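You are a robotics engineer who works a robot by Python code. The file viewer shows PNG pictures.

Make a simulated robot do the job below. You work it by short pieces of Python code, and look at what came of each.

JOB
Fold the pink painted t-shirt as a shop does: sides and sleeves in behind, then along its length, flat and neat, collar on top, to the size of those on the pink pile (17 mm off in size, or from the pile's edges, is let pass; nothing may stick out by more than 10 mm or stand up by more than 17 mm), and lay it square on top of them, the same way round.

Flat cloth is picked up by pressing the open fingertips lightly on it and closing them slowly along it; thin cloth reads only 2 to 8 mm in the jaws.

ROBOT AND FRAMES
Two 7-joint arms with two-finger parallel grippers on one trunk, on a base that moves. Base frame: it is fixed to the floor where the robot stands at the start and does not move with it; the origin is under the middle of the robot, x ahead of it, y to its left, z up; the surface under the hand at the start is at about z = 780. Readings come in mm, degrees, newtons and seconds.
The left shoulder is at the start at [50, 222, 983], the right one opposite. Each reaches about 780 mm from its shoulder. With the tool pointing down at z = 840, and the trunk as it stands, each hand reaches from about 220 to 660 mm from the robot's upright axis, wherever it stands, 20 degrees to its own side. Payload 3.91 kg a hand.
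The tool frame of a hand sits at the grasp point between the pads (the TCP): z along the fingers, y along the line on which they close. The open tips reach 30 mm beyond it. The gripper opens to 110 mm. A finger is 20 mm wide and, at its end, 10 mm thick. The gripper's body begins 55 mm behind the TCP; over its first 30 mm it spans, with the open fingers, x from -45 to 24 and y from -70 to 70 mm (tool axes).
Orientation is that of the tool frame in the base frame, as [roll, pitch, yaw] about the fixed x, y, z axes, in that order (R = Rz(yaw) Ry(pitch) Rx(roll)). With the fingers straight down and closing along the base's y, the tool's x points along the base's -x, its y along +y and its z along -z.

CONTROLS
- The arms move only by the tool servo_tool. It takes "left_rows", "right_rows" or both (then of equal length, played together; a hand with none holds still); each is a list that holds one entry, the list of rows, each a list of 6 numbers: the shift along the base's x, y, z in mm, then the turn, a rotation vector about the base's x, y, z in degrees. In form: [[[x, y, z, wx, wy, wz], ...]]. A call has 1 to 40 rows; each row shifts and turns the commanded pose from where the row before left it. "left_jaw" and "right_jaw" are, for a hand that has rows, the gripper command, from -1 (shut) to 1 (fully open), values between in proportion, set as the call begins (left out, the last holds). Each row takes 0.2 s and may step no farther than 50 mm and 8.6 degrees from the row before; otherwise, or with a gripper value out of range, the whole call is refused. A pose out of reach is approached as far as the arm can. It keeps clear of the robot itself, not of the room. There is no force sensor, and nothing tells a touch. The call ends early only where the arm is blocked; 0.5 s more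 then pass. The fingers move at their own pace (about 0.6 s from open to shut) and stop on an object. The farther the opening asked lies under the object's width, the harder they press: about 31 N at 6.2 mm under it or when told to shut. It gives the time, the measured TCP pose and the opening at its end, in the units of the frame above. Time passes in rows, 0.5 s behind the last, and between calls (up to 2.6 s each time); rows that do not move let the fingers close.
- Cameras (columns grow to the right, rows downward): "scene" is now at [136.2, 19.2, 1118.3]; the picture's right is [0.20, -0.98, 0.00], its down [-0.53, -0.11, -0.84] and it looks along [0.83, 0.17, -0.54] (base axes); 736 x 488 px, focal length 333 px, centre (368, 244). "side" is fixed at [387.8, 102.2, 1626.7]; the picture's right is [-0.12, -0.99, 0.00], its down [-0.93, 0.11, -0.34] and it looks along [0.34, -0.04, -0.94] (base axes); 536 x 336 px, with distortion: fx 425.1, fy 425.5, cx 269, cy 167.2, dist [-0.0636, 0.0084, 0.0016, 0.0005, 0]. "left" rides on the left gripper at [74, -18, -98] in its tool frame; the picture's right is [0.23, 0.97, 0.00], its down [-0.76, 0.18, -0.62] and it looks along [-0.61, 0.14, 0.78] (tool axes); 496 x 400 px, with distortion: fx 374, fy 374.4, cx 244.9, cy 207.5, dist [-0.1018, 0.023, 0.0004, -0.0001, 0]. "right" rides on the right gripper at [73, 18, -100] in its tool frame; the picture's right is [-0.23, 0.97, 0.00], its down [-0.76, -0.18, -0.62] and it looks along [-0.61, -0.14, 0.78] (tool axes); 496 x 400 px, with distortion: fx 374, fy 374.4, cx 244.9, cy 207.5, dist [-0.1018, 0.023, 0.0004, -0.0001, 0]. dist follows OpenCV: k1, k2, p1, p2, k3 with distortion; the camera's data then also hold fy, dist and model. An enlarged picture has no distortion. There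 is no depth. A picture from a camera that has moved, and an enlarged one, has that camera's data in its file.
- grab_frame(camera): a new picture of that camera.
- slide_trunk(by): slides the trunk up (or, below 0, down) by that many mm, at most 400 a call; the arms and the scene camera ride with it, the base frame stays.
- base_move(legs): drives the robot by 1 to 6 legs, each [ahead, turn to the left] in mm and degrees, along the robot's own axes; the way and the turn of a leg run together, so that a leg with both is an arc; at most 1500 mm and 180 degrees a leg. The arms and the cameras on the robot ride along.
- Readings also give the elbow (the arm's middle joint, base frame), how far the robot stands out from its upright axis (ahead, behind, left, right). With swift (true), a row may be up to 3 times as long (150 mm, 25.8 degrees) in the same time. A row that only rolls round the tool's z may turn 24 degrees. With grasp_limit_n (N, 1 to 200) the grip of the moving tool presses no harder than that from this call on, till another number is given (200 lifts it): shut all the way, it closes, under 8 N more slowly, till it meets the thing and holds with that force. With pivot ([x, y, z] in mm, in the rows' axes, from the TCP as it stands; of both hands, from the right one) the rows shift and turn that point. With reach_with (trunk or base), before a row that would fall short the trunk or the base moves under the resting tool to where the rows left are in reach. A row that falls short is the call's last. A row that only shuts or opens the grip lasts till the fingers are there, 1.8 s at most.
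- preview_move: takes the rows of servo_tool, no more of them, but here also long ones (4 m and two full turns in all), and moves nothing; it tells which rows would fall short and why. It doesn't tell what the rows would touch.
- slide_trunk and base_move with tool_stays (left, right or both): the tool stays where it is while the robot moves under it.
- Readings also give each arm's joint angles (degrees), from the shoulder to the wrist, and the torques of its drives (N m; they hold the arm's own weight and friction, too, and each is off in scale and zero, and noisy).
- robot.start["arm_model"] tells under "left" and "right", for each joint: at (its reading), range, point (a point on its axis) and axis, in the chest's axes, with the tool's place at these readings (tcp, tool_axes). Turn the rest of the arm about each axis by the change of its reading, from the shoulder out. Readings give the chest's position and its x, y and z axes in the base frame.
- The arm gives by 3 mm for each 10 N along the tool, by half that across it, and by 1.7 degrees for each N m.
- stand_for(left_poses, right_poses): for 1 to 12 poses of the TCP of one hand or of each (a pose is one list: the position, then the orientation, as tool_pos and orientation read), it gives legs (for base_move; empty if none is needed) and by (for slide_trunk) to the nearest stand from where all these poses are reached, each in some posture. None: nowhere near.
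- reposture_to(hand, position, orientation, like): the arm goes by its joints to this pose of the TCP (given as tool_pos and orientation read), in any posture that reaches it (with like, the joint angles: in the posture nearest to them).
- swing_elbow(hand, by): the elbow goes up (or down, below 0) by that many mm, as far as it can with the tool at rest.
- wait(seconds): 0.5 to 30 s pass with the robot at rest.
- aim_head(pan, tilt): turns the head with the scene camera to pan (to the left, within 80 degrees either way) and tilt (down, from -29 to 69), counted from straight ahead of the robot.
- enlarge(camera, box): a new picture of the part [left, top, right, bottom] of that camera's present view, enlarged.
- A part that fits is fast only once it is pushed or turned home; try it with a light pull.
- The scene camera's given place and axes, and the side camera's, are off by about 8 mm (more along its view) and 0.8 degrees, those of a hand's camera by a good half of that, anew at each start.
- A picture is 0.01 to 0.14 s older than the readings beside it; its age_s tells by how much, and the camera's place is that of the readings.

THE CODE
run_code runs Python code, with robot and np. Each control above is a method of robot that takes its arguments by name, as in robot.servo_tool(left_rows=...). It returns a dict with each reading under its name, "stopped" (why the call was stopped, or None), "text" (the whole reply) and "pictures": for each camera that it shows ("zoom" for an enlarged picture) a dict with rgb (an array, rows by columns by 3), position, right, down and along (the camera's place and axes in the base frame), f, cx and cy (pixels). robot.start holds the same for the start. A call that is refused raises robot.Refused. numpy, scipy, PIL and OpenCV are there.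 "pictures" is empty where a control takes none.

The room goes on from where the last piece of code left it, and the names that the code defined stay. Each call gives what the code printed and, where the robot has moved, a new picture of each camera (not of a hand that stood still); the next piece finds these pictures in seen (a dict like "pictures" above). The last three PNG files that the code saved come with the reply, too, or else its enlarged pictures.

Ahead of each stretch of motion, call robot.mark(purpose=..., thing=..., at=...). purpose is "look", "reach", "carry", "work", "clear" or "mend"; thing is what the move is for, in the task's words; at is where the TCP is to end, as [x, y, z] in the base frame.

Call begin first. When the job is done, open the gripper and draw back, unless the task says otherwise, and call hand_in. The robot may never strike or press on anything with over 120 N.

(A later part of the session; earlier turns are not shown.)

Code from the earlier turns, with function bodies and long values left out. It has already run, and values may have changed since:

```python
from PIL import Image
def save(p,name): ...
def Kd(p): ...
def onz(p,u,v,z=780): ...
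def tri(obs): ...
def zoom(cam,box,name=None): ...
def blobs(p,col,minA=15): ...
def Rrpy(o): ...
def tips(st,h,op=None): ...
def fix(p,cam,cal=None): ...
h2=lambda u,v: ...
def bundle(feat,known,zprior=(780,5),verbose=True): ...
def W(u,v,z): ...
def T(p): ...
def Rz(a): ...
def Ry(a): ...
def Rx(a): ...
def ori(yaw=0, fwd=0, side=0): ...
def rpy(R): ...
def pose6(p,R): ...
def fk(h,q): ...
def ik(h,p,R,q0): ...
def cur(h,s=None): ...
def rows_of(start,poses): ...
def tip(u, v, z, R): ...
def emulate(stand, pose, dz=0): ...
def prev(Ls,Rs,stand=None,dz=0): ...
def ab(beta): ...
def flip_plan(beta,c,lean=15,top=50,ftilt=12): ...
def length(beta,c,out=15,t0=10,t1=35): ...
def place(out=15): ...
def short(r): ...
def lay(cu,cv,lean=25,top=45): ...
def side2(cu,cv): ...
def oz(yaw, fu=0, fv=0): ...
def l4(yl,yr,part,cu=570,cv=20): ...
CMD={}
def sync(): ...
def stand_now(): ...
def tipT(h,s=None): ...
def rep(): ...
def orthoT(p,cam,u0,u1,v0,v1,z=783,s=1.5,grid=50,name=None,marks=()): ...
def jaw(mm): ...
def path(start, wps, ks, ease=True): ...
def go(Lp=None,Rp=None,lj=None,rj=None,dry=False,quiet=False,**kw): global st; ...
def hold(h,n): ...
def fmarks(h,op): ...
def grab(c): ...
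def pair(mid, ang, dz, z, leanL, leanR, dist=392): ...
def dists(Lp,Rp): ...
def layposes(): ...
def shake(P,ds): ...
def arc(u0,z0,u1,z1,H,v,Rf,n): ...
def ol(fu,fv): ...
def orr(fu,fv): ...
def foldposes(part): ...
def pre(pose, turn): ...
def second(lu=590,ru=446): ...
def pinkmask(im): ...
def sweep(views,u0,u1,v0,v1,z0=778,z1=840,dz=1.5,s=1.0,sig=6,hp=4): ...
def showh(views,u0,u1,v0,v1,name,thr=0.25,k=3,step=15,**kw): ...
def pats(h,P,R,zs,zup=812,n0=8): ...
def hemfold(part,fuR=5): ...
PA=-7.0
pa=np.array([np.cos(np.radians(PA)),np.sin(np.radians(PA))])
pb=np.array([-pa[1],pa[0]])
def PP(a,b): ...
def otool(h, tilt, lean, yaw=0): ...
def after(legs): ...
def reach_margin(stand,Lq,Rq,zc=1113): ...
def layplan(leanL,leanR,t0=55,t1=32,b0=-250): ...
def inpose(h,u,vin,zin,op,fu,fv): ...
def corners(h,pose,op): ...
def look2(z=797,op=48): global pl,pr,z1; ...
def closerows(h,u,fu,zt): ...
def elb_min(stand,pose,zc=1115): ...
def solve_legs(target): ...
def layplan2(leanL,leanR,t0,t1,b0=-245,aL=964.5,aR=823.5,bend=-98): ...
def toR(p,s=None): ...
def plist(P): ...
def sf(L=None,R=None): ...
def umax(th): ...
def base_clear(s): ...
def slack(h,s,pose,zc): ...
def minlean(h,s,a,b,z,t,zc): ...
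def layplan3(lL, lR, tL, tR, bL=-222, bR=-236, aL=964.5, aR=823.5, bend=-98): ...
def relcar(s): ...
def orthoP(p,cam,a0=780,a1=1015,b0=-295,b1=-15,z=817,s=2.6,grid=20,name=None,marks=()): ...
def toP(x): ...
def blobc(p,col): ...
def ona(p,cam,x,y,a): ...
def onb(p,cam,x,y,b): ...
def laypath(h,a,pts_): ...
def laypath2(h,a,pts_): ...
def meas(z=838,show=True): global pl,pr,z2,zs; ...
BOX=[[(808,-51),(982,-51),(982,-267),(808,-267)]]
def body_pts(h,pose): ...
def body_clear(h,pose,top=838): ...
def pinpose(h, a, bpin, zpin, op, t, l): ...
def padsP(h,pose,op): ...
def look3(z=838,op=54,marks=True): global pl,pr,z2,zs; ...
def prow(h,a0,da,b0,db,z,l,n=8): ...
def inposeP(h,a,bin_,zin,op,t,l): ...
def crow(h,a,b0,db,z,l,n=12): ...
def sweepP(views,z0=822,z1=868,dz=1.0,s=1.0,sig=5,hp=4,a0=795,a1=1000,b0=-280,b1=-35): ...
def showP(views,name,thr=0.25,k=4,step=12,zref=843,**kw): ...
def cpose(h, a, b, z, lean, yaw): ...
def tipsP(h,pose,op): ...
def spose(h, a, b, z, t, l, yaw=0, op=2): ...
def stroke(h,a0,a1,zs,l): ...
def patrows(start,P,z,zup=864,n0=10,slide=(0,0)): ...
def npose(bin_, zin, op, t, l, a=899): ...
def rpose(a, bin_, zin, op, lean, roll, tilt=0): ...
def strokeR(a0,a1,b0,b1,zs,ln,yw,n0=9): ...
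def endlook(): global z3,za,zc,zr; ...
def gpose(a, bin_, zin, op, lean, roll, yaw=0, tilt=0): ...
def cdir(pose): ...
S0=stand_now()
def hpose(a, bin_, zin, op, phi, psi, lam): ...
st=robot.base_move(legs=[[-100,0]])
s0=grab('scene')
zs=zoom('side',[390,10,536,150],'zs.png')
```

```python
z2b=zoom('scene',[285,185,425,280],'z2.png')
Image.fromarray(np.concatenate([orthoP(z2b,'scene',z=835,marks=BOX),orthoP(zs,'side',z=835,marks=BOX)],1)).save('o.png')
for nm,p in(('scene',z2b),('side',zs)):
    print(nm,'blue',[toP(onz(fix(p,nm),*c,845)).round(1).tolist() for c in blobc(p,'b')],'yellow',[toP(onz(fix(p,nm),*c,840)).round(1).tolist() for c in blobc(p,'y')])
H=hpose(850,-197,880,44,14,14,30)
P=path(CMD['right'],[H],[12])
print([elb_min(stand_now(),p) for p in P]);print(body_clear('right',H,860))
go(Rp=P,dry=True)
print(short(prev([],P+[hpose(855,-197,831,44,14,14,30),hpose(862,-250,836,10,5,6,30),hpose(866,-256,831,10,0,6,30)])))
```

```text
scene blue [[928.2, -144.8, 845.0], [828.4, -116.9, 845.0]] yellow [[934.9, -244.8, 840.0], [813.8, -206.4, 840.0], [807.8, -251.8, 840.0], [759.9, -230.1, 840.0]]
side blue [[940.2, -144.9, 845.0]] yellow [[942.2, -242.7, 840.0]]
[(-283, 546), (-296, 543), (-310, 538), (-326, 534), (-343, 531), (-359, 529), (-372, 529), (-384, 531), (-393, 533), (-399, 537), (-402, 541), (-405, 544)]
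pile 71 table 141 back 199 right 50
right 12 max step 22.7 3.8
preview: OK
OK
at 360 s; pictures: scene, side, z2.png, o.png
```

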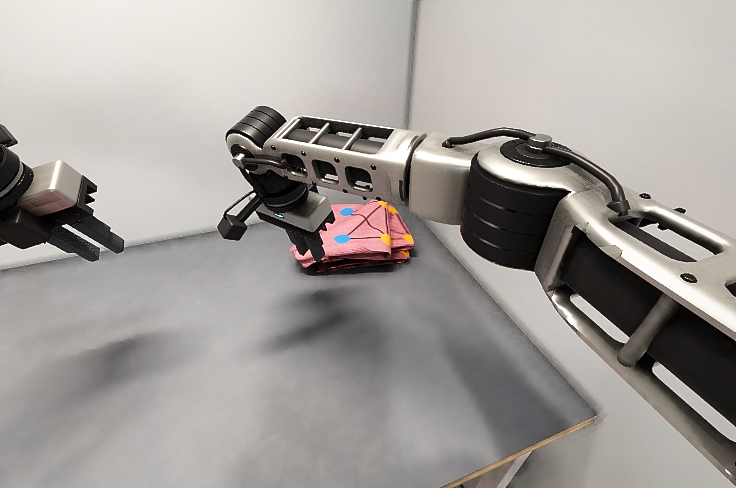

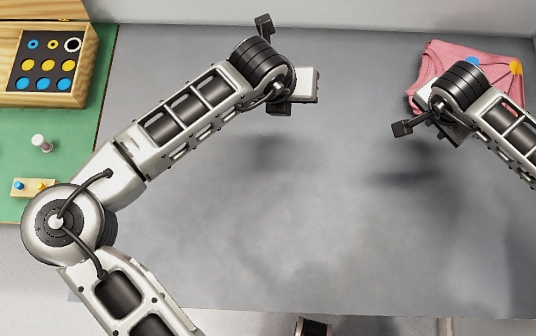

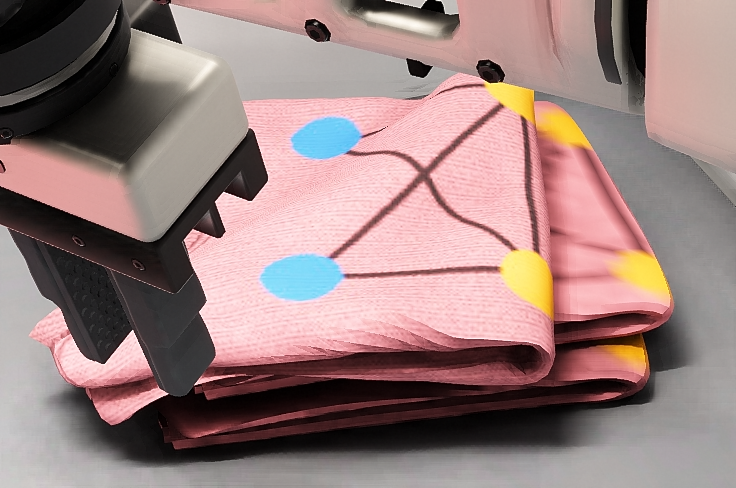

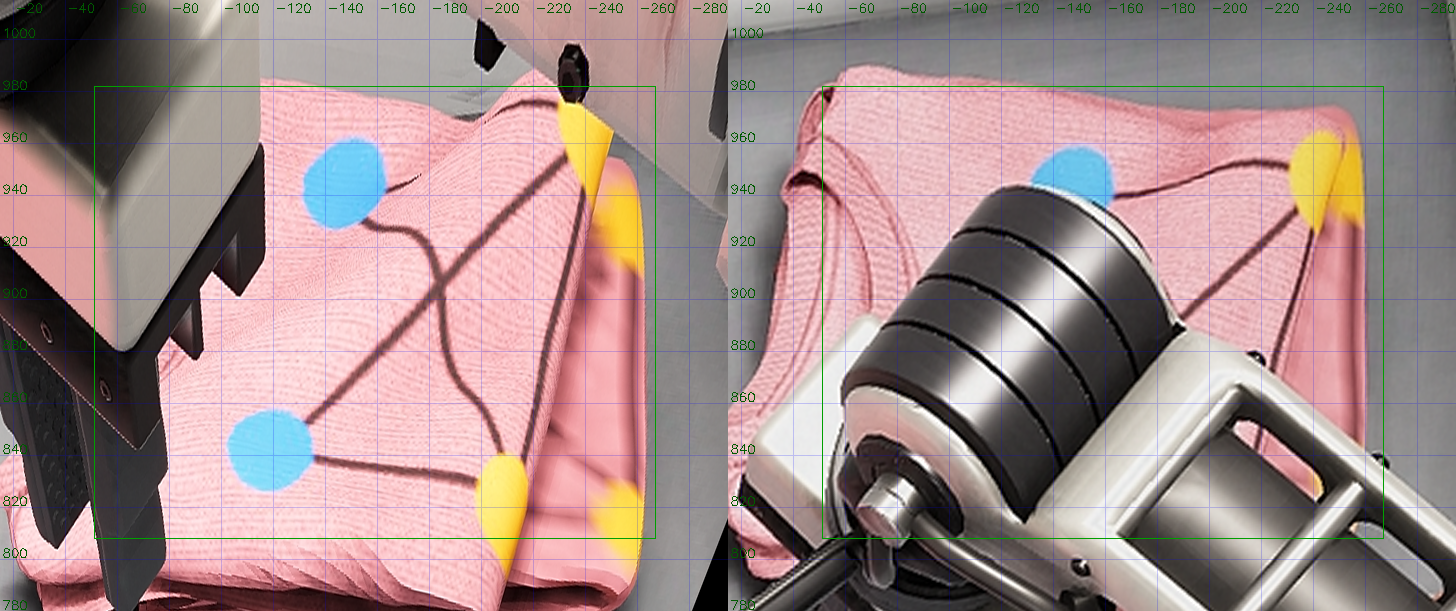

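```python
S=stand_now()
for lam in (20,22,24,26,28,30):
    print(lam,[elb_min(S,p) for p in (hpose(858,-211,878,42,12,14,lam),hpose(862,-211,831,42,12,14,lam),hpose(862,-211,831,10,12,14,lam),hpose(868,-254,836,10,4,8,lam))],body_clear('right',hpose(868,-254,836,10,4,8,lam)))
H=hpose(858,-211,878,42,12,14,23)
P=path(CMD['right'],[H],[12])
print([elb_min(stand_now(),p) for p in P]);print(body_clear('right',H,860))
go(Rp=P,dry=True)
print(short(prev([],P+[hpose(862,-211,831,42,12,14,27),hpose(868,-254,836,10,4,8,28)])))
print(short(prev([],P+[hpose(862,-211,831,42,12,14,25),hpose(868,-254,836,10,4,8,26)])))
```

```text
20 [(-319, 586), (-312, 595), (-305, 598), (-322, 611)] pile 69 table 119 back 169 right 7
22 [(-355, 579), (-311, 589), (-303, 591), (-321, 604)] pile 68 table 117 back 173 right 8
24 [(-371, 573), (-344, 582), (-326, 585), (-320, 598)] pile 66 table 116 back 176 right 8
26 [(-383, 566), (-362, 576), (-349, 578), (-319, 591)] pile 64 table 114 back 180 right 9
28 [(-392, 560), (-375, 570), (-362, 572), (-342, 585)] pile 62 table 109 back 183 right 10
30 [(-400, 554), (-384, 564), (-373, 566), (-365, 578)] pile 60 table 104 back 187 right 11
[(-283, 547), (-295, 545), (-310, 542), (-325, 540), (-340, 540), (-353, 542), (-363, 545), (-370, 551), (-374, 558), (-373, 565), (-370, 571), (-364, 576)]
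pile 72 table 145 back 182 right 29
right 12 max step 24.8 3.8
preview: OK
right hand would fall short: row 14 (row 14: joint 7 at its end (1 is at the shoulder); short by 4.0 mm and 1.0 degrees
right hand would fall short: row 14 (row 14: the arm is stretched; short by 21.0 mm and 7.0 degrees
at 360 s; pictures: scene, side
```

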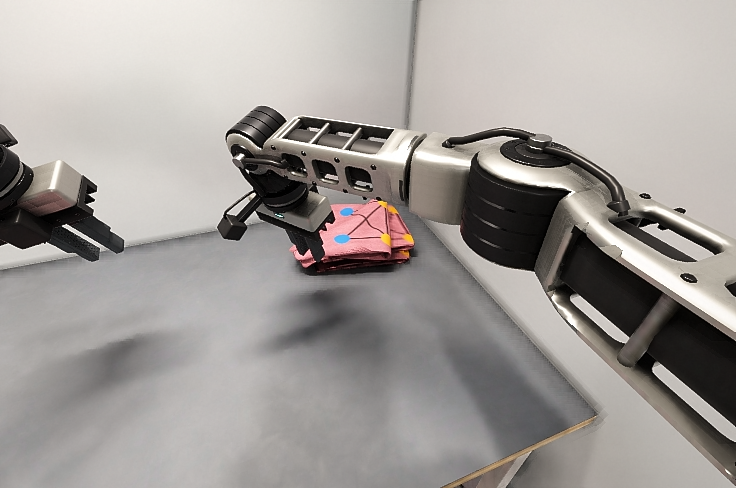

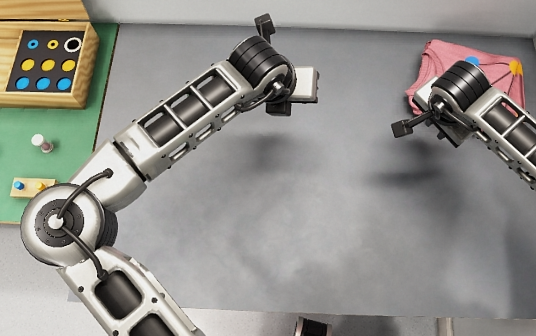

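```python
E=hpose(868,-254,836,10,5,2,29.5)
print(elb_min(S,E),body_clear('right',E))
H=hpose(858,-211,878,42,12,14,24)
P=path(CMD['right'],[H],[12])
print(short(prev([],P+[hpose(862,-211,831,42,12,14,28),E])))
robot.mark(purpose='mend',thing='pink t-shirt: reach its fold to pull it square again',at=[float(x) for x in H[0].round()])
go(Rp=P,rj=42)
z2b=zoom('scene',[285,185,425,280],'z2.png');zs=zoom('side',[400,10,536,140]);pr=grab('right')
Image.fromarray(np.concatenate([orthoP(z2b,'scene',z=835,marks=BOX),orthoP(pr,'right',z=835,marks=BOX)],1)).save('o.png')
```

```text
(-350, 580) pile 63 table 107 back 183 right 21
OK
t 362.8 stopped None stand [157.3 -36.7 -12. ] chest z 1113.2
left tip [740.  131.2 959.9] err [ 2.1 -0.7 -1.6] open 23.9 q [110.1, 59.8, -108.0, 95.9, -83.0, 64.3, 42.9] elbow [ 458.  385. 1164.]
right tip [ 826.3 -336.4  873.6] err [ 1.2 -0.5 -2.1] open 41.9 q [83.8, 11.6, -82.7, 29.0, -95.8, 60.1, -153.7] elbow [ 438. -360. 1084.]
at 363 s; pictures: scene, right, side, z2.png, o.png
```

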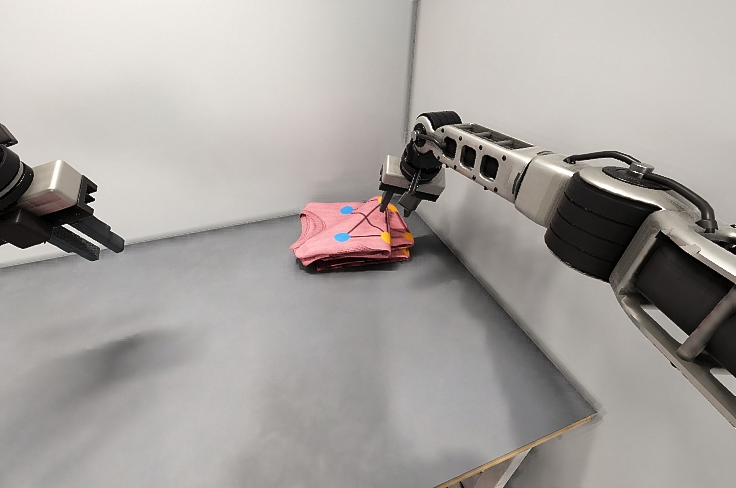

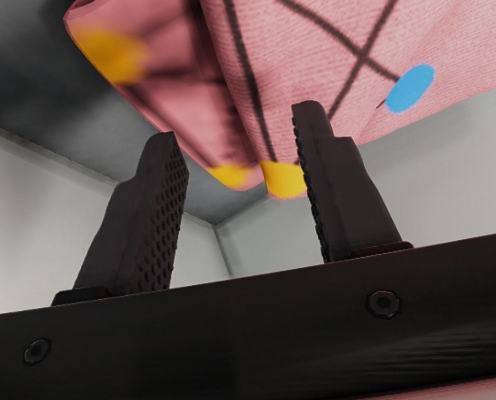

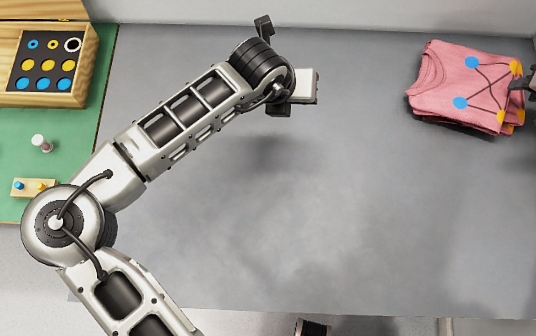

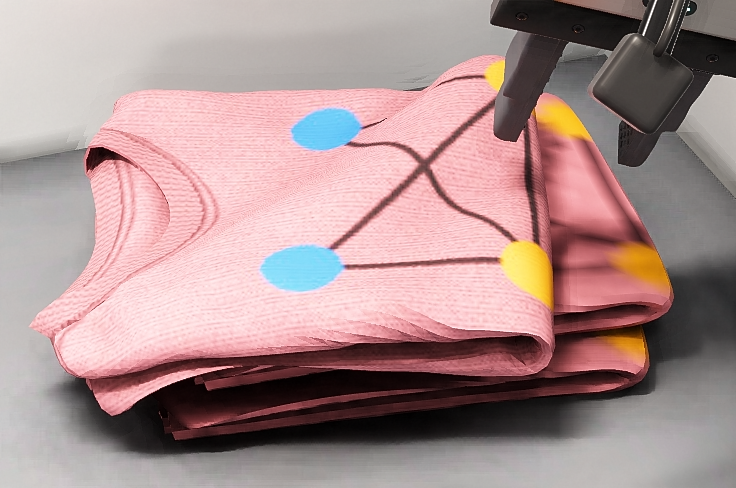

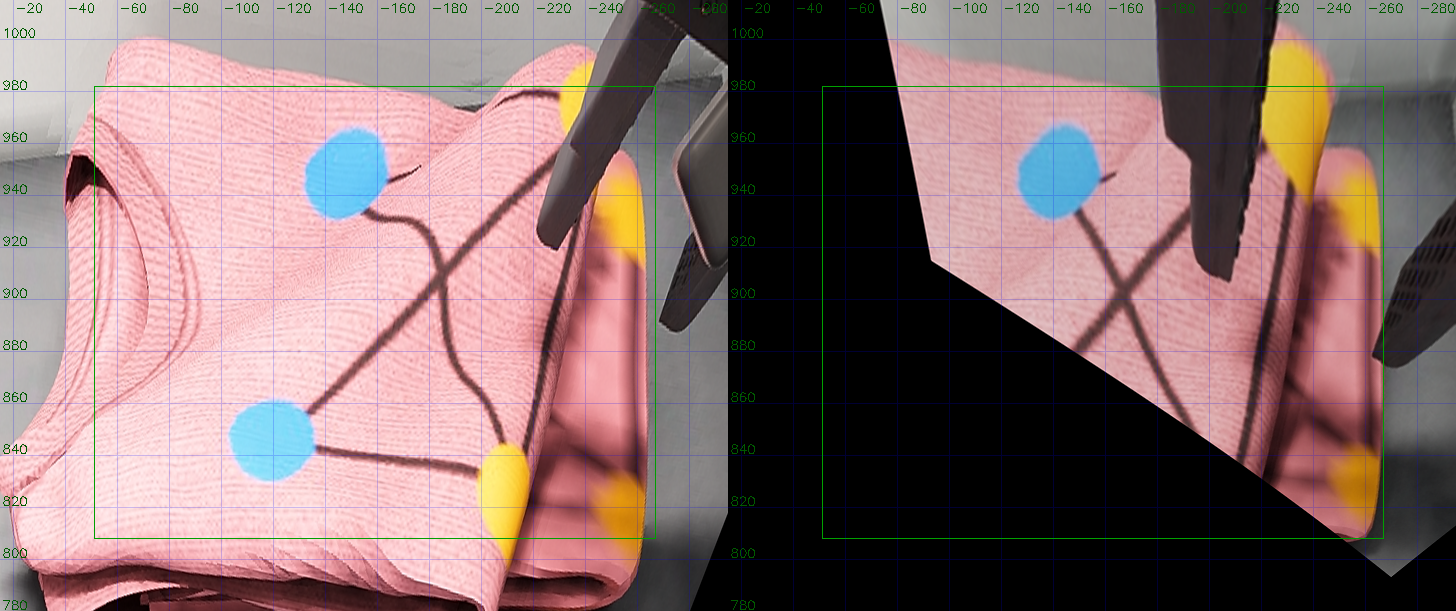

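```python
Z,C=showP([(zs,'side'),(z2b,'scene'),(pr,'right')],'h.png',z0=815,z1=880)
save(zs,'zs.png')
print('cam',toP(np.array(pr['position'])).round(),toP(np.array(z2b['position'])).round(),toP(np.array(zs['position'])).round())
for nm,p in(('scene',z2b),('side',zs),('right',pr)):
    print(nm,'blue',[toP(onz(fix(p,nm),*c,845)).round(1).tolist() for c in blobc(p,'b')])
print(tipsP('right',cur('right'),42),padsP('right',cur('right'),42))
```

```text
cam [ 746. -216.  962.] [ 291.  -37. 1240.] [ 344.  206. 1627.]
scene blue [[931.9, -145.5, 845.0], [832.2, -117.6, 845.0]]
side blue [[934.9, -142.7, 845.0], [829.8, -116.8, 845.0]]
right blue [[932.0, -147.9, 845.0]]
[array([ 860.2, -206.6,  877.2]), array([ 849.9, -255.9,  864.5])] [array([ 859.2, -211.3,  876. ]), array([ 850.9, -251.2,  865.7])]
at 363 s; pictures: h.png, zs.png
```

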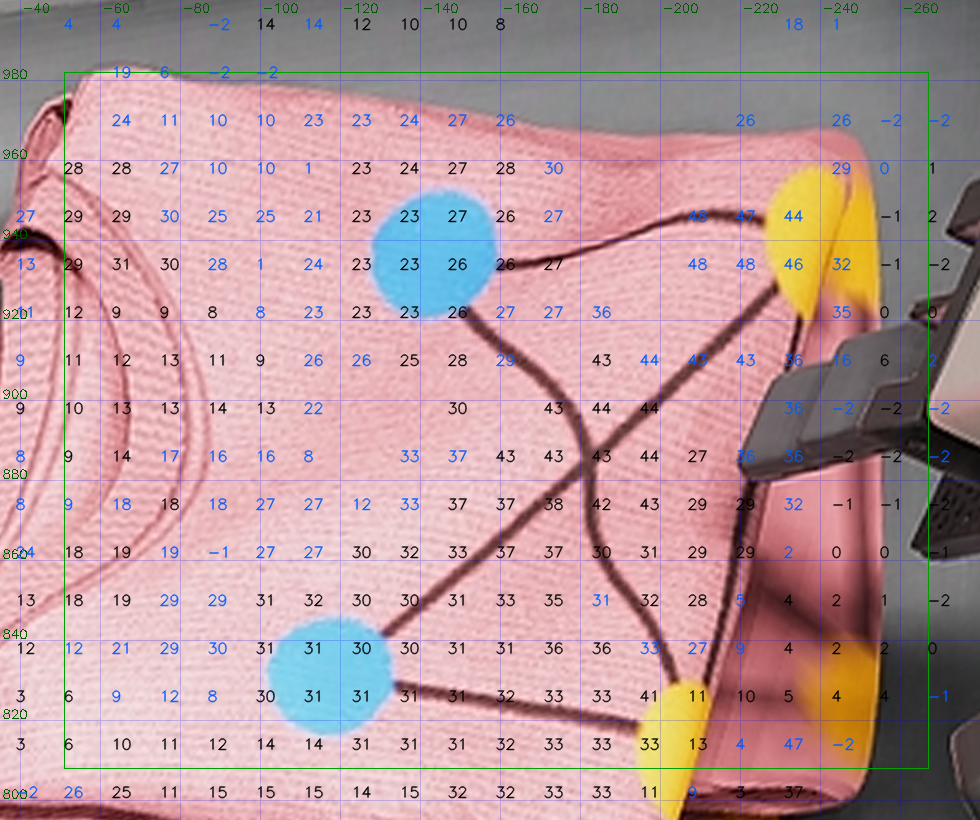

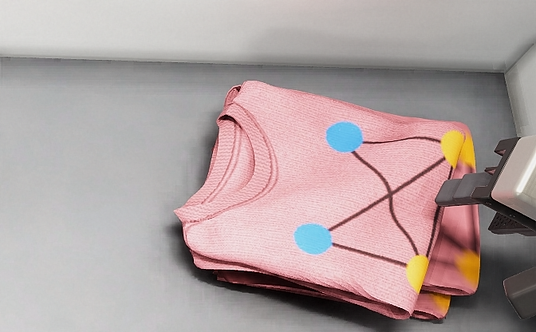

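```python
G=hpose(862,-207,833.5,42,12,14,27.5)
P=path(CMD['right'],[G],[10])
print([elb_min(stand_now(),p)[0] for p in P]);print(body_clear('right',G,865))
robot.mark(purpose='mend',thing='pink t-shirt: take it by the fold',at=[float(x) for x in G[0].round()])
go(Rp=P)
print(padsP('right',cur('right'),42))
z2c=zoom('scene',[345,200,425,275],'z2.png')
```

```text
[-372, -372, -372, -373, -373, -372, -372, -372, -371, -371]
pile 22 table 97 back 185 right 36
t 365.2 stopped None stand [157.3 -36.7 -12. ] chest z 1113.2
left tip [740.  131.4 959.8] err [ 2.1 -0.5 -1.7] open 23.9 q [110.1, 59.8, -108.0, 95.9, -83.0, 64.3, 42.9] elbow [ 458.  385. 1164.]
right tip [ 831.4 -333.4  831. ] err [ 2.1 -0.7 -0.5] open 41.9 q [79.4, 11.4, -84.6, 30.2, -98.8, 52.2, -150.4] elbow [ 435. -358. 1060.]
[array([ 864.2, -207.6,  832.9]), array([ 855.6, -247.5,  822.9])]
at 365 s; pictures: scene, right, side, z2.png
```

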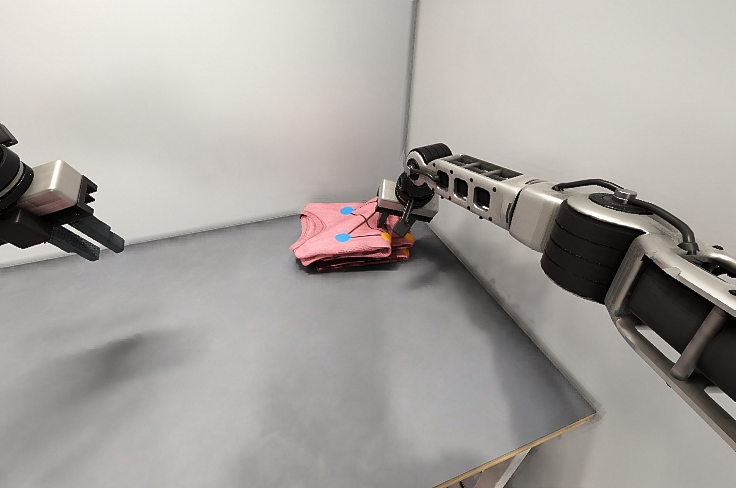

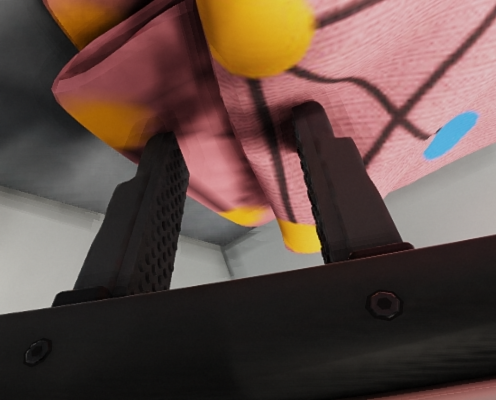

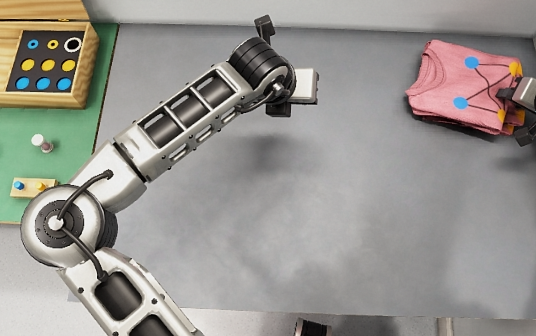

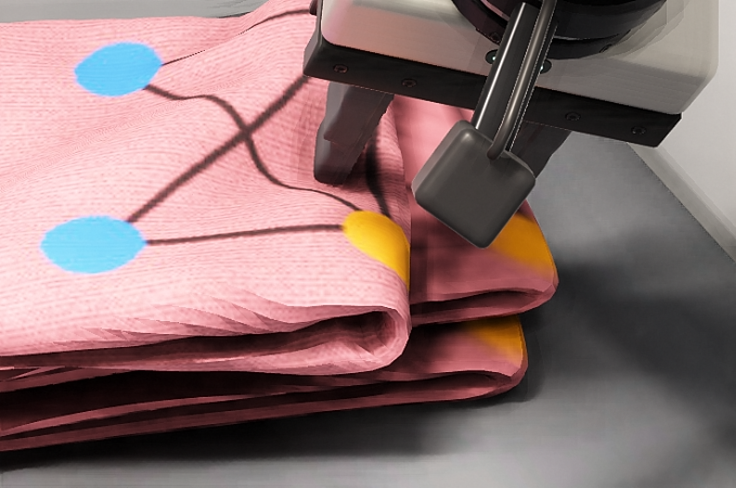

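```python
P=[hpose(862,-207,833.5-0.35*k,max(42-2.83*k,25),12,14,27.5) for k in range(1,7)]
go(Rp=P,rj=25)
print(padsP('right',cur('right'),25))
z2c=zoom('scene',[345,200,425,275],'z2.png')
```

```text
t 367.2 stopped None stand [157.3 -36.7 -12. ] chest z 1113.2
left tip [740.  131.4 959.9] err [ 2.1 -0.5 -1.6] open 23.9 q [110.1, 59.8, -108.0, 95.9, -83.0, 64.3, 42.9] elbow [ 458.  385. 1164.]
right tip [ 833.6 -325.1  830.2] err [ 1.6 -0.3 -1.3] open 26.4 q [79.3, 10.1, -84.8, 29.3, -99.0, 51.9, -149.9] elbow [ 437. -352. 1060.]
[array([ 863.7, -207.2,  830. ]), array([ 858.6, -230.9,  824. ])]
at 367 s; pictures: scene, right, side, z2.png
```

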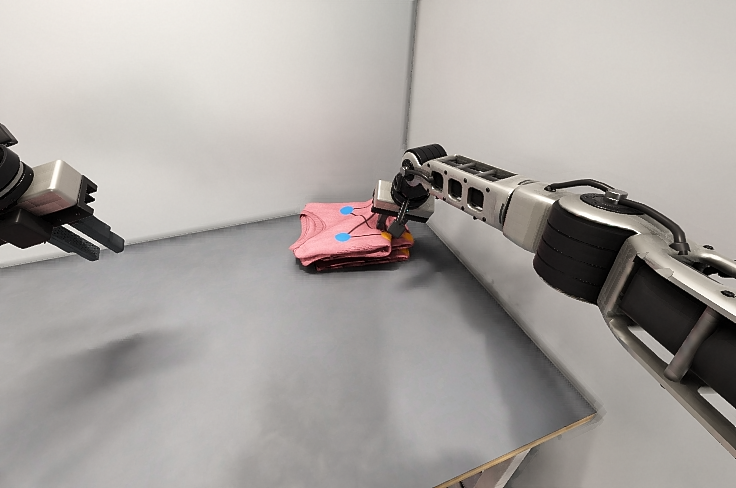

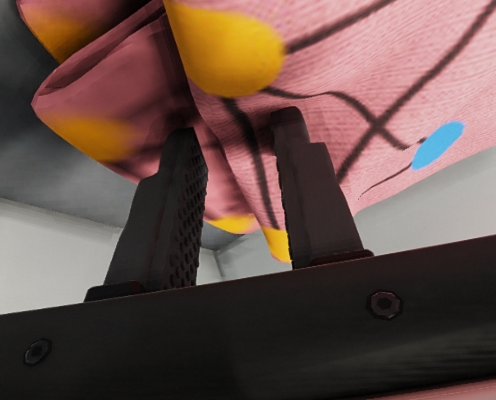

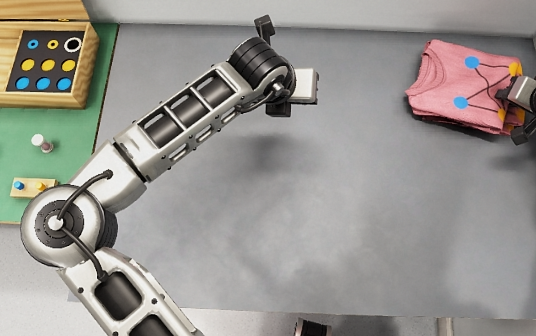

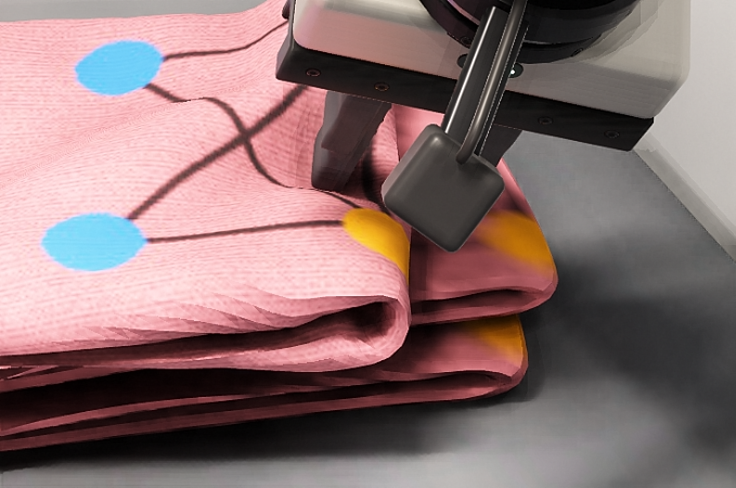

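```python
P=[hpose(862,-207,max(831.4-0.9*k,828),max(25-2.7*k,7),12,14,27.5) for k in range(1,9)]
go(Rp=P,rj=0)
op=st['right_opening'] if 'right_opening' in st else None
print([k for k in st.keys() if 'open' in k])
print(padsP('right',cur('right'),7))
z2c=zoom('scene',[345,200,425,275],'z2.png')
```

```text
t 369.2 stopped None stand [157.3 -36.7 -12. ] chest z 1113.2
left tip [739.8 131.2 960. ] err [ 1.9 -0.7 -1.5] open 23.9 q [110.1, 59.8, -108.0, 95.9, -83.0, 64.3, 42.8] elbow [ 458.  385. 1164.]
right tip [ 835.9 -318.2  830.1] err [ 1.  -1.7 -0.2] open 4.3 q [79.3, 8.9, -84.8, 28.2, -99.0, 51.6, -150.1] elbow [ 439. -346. 1060.]
['left_opening', 'right_opening']
[array([ 863.3, -208.6,  827.8]), array([ 861.9, -215.3,  826.1])]
at 369 s; pictures: scene, right, side, z2.png
```

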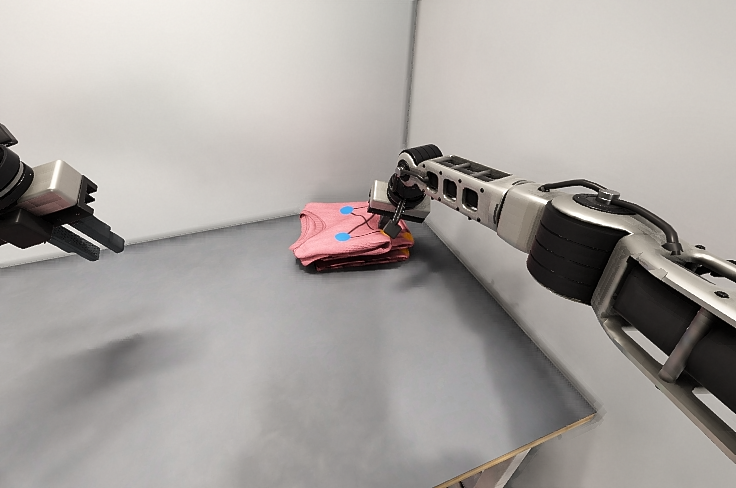

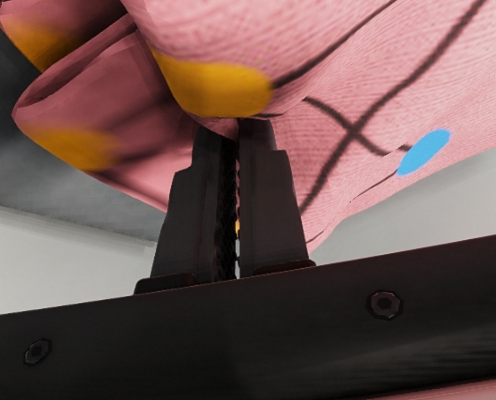

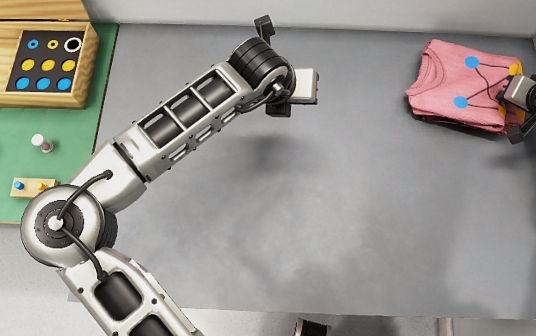

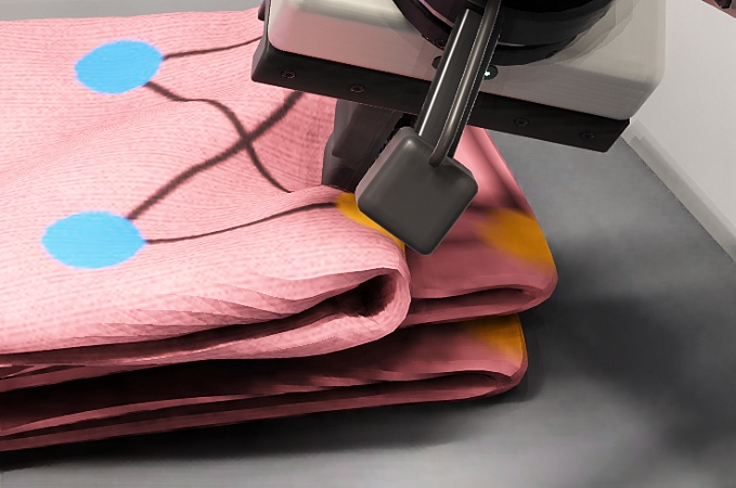

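```python
A1=hpose(863,-211,834,7,11,12,28);A2=hpose(868,-231,835,7,8,7,28.5)
P=path(CMD['right'],[A1,A2],[4,12])
print([elb_min(stand_now(),p)[0] for p in P]);print(body_clear('right',A2,850))
robot.mark(purpose='mend',thing='pink t-shirt: pull it back square on the pile',at=[float(x) for x in A2[0].round()])
go(Rp=P)
def look2(z=840):
    global z2b,zs,pr
    z2b=zoom('scene',[285,185,425,280],'z2.png');zs=zoom('side',[400,10,536,140]);pr=grab('right')
    Image.fromarray(np.concatenate([orthoP(z2b,'scene',z=z,marks=BOX),orthoP(zs,'side',z=z,marks=BOX)],1)).save('o.png')
    for nm,p in(('scene',z2b),('side',zs),('right',pr)):
        print(nm,'blue',[toP(onz(fix(p,nm),*c,845)).round(1).tolist() for c in blobc(p,'b')])
look2()
```

```text
[-355, -355, -355, -355, -353, -352, -350, -348, -345, -343, -341, -340]
pile 46 table 108 back 177 right 38
t 371.9 stopped None stand [157.3 -36.7 -12. ] chest z 1113.2
left tip [740.1 131.4 959.8] err [ 2.2 -0.6 -1.7] open 23.9 q [110.1, 59.8, -108.0, 95.9, -83.0, 64.3, 42.9] elbow [ 458.  385. 1164.]
right tip [ 839.1 -340.6  836.2] err [ 0.9 -0.2 -1.7] open 4.7 q [81.0, 3.8, -85.1, 16.6, -98.5, 53.6, -161.5] elbow [ 447. -321. 1068.]
scene blue [[937.1, -154.8, 845.0], [834.6, -138.2, 845.0]]
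side blue [[939.3, -152.5, 845.0], [832.2, -137.3, 845.0]]
right blue [[934.6, -156.6, 845.0]]
at 372 s; pictures: scene, right, side, z2.png, o.png
```

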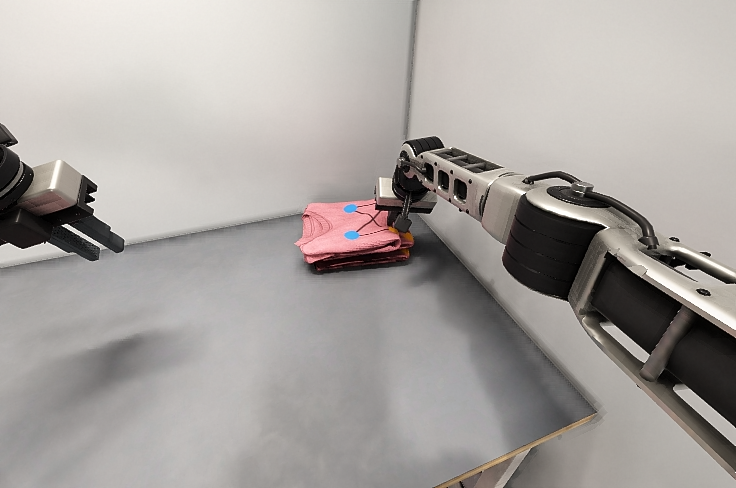

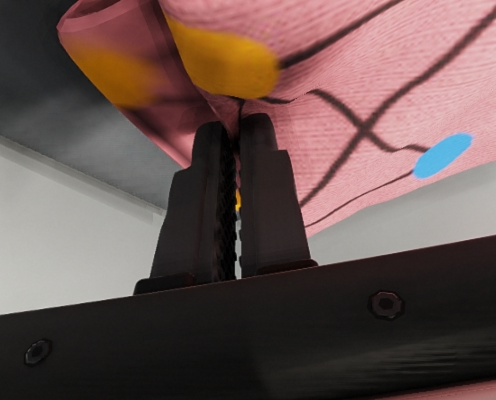

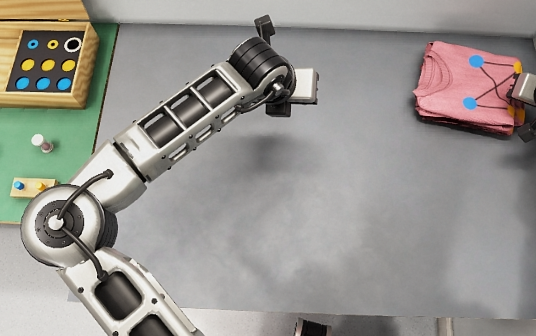

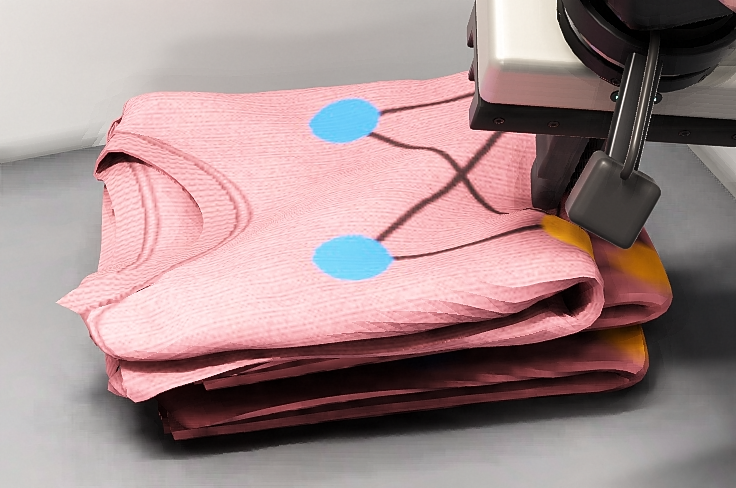

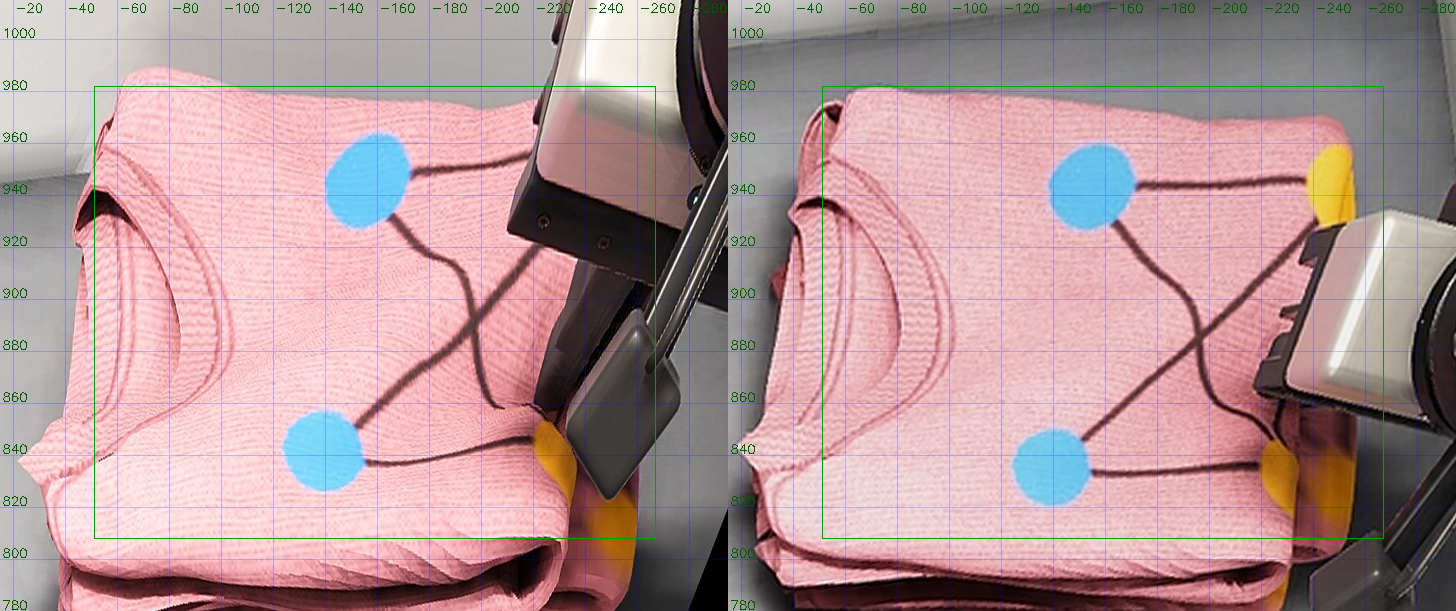

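```python
print(robot.start['arm_model']['right'] if False else [ (j['range']) for j in robot.start['arm_model']['right']['joints']] if 'joints' in robot.start['arm_model']['right'] else robot.start['arm_model']['right'].keys())
for phi in (4,0,-4,-8):
    for psi in (3,-3):
        for lam in (30,33):
            E=hpose(874,-252,835,7,phi,psi,lam)
            P=path(CMD['right'],[E],[8])
            print(phi,psi,lam,min(elb_min(stand_now(),p)[0] for p in P),elb_min(stand_now(),E)[1],body_clear('right',E,850),short(prev([],P))[:110])
```

```text
dict_keys(['at', 'range', 'point', 'axis', 'slides', 'tcp', 'tool_axes'])
4 3 30 -339 584 pile 49 table 105 back 178 right 22 OK
4 3 33 -362 575 pile 46 table 97 back 184 right 23 OK
4 -3 30 -338 586 pile 47 table 103 back 176 right 33 OK
4 -3 33 -350 577 pile 43 table 96 back 182 right 34 OK
0 3 30 -340 585 pile 49 table 105 back 183 right 22 OK
0 3 33 -364 576 pile 46 table 97 back 188 right 22 OK
0 -3 30 -339 585 pile 47 table 103 back 181 right 32 OK
0 -3 33 -356 576 pile 43 table 96 back 186 right 33 OK
-4 3 30 -340 587 pile 49 table 105 back 187 right 21 right hand would fall short: row 6 (row 6: joint 7 at its end (1 is at the shoulder); short by 4.0 mm and 2.0 
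-4 3 33 -364 578 pile 46 table 97 back 192 right 21 OK
-4 -3 30 -339 585 pile 47 table 103 back 186 right 32 right hand would fall short: row 8 (row 8: joint 7 at its end (1 is at the shoulder); short by 3.0 mm and 1.0 
-4 -3 33 -360 576 pile 43 table 96 back 191 right 32 OK
-8 3 30 -340 589 pile 50 table 105 back 189 right 20 right hand would fall short: row 5 (row 5: joint 7 at its end (1 is at the shoulder); short by 5.0 mm and 3.0 
-8 3 33 -361 580 pile 47 table 97 back 194 right 20 right hand would fall short: row 6 (row 6: joint 7 at its end (1 is at the shoulder); short by 3.0 mm and 2.0 
-8 -3 30 -339 585 pile 47 table 103 back 189 right 29 right hand would fall short: row 6 (row 6: joint 7 at its end (1 is at the shoulder); short by 4.0 mm and 3.0 
-8 -3 33 -362 576 pile 43 table 96 back 194 right 29 OK
at 372 s; pictures: scene, side
```

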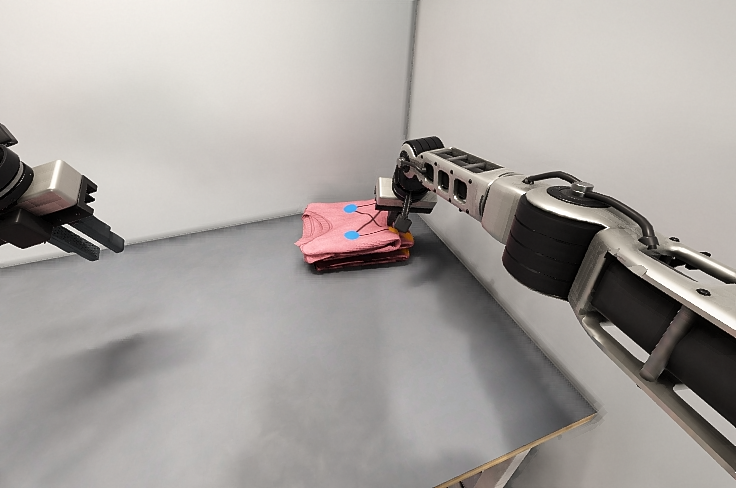

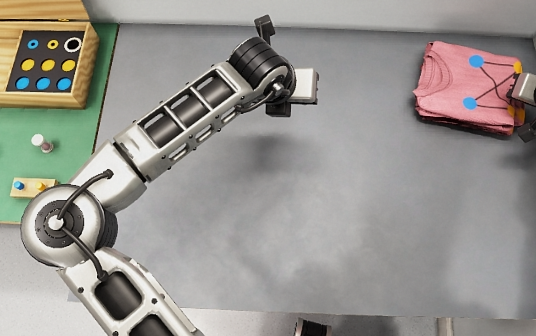

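```python
E=hpose(874,-254,834.5,7,-1,2,32.5)
P=path(CMD['right'],[E],[10])
print([elb_min(stand_now(),p)[0] for p in P]);print(body_clear('right',E,850))
robot.mark(purpose='mend',thing='pink t-shirt: pull it back square on the pile',at=[float(x) for x in E[0].round()])
go(Rp=P)
look2()
```

```text
[-341, -343, -345, -348, -351, -353, -355, -357, -359, -360]
pile 47 table 98 back 188 right 22
t 375.1 stopped None stand [157.3 -36.7 -12. ] chest z 1113.2
left tip [740.2 131.5 959.7] err [ 2.3 -0.4 -1.8] open 23.9 q [110.1, 59.8, -108.0, 95.9, -83.0, 64.3, 42.9] elbow [ 458.  385. 1164.]
right tip [ 844.  -364.3  836.4] err [ 2.  -1.4 -1.7] open 4.7 q [80.2, 8.3, -85.7, 21.4, -99.3, 49.6, -171.1] elbow [ 441. -343. 1064.]
scene blue [[935.2, -171.9, 845.0], [831.5, -167.6, 845.0]]
side blue [[937.7, -169.8, 845.0], [829.4, -166.8, 845.0]]
right blue [[932.7, -174.5, 845.0]]
at 375 s; pictures: scene, right, side, z2.png, o.png
```

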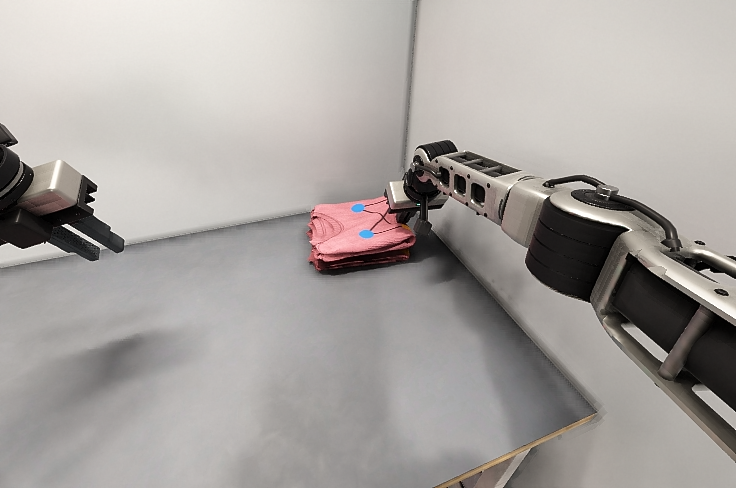

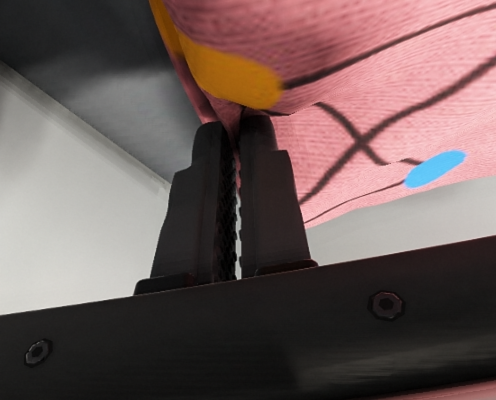

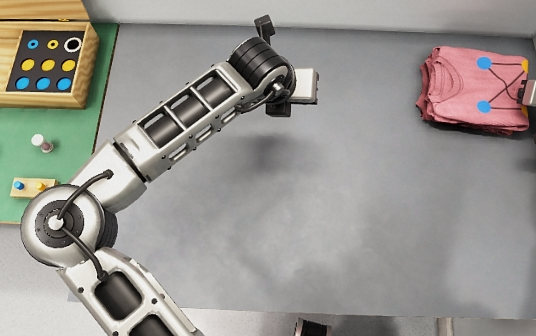

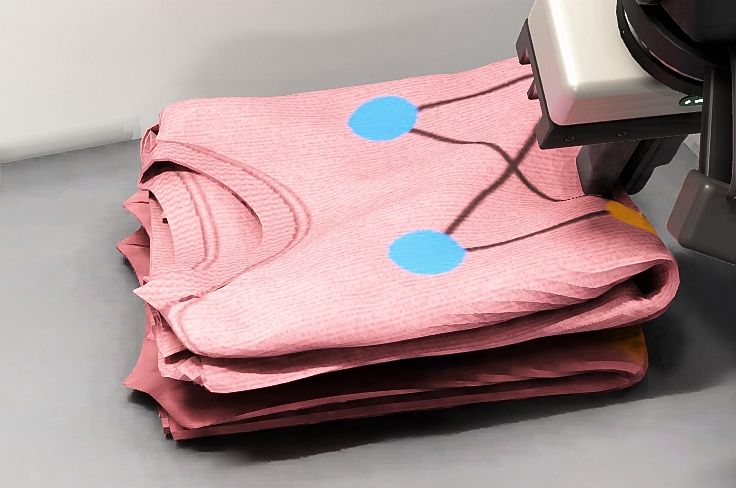

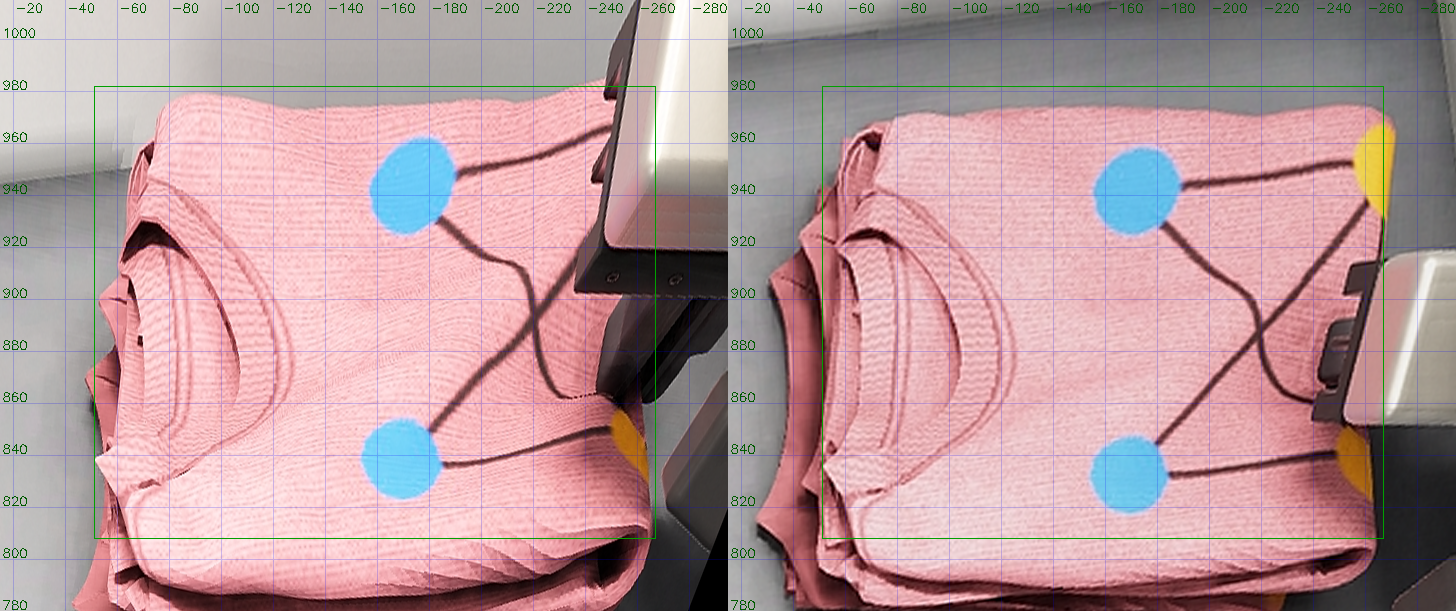

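```python
zn=zoom('scene',[300,232,425,280],'zn.png');zsn=zoom('side',[410,70,536,140],'zsn.png')
ims=[]
for z in (820,835):
    ims.append(np.concatenate([orthoP(zn,'scene',765,830,-285,-30,z=z,s=4.5,grid=10,marks=BOX),orthoP(zsn,'side',765,830,-285,-30,z=z,s=4.5,grid=10,marks=BOX)],0))
Image.fromarray(np.concatenate(ims,0)).save('o.png')
```

```text
at 375 s; pictures: zn.png, zsn.png, o.png
```

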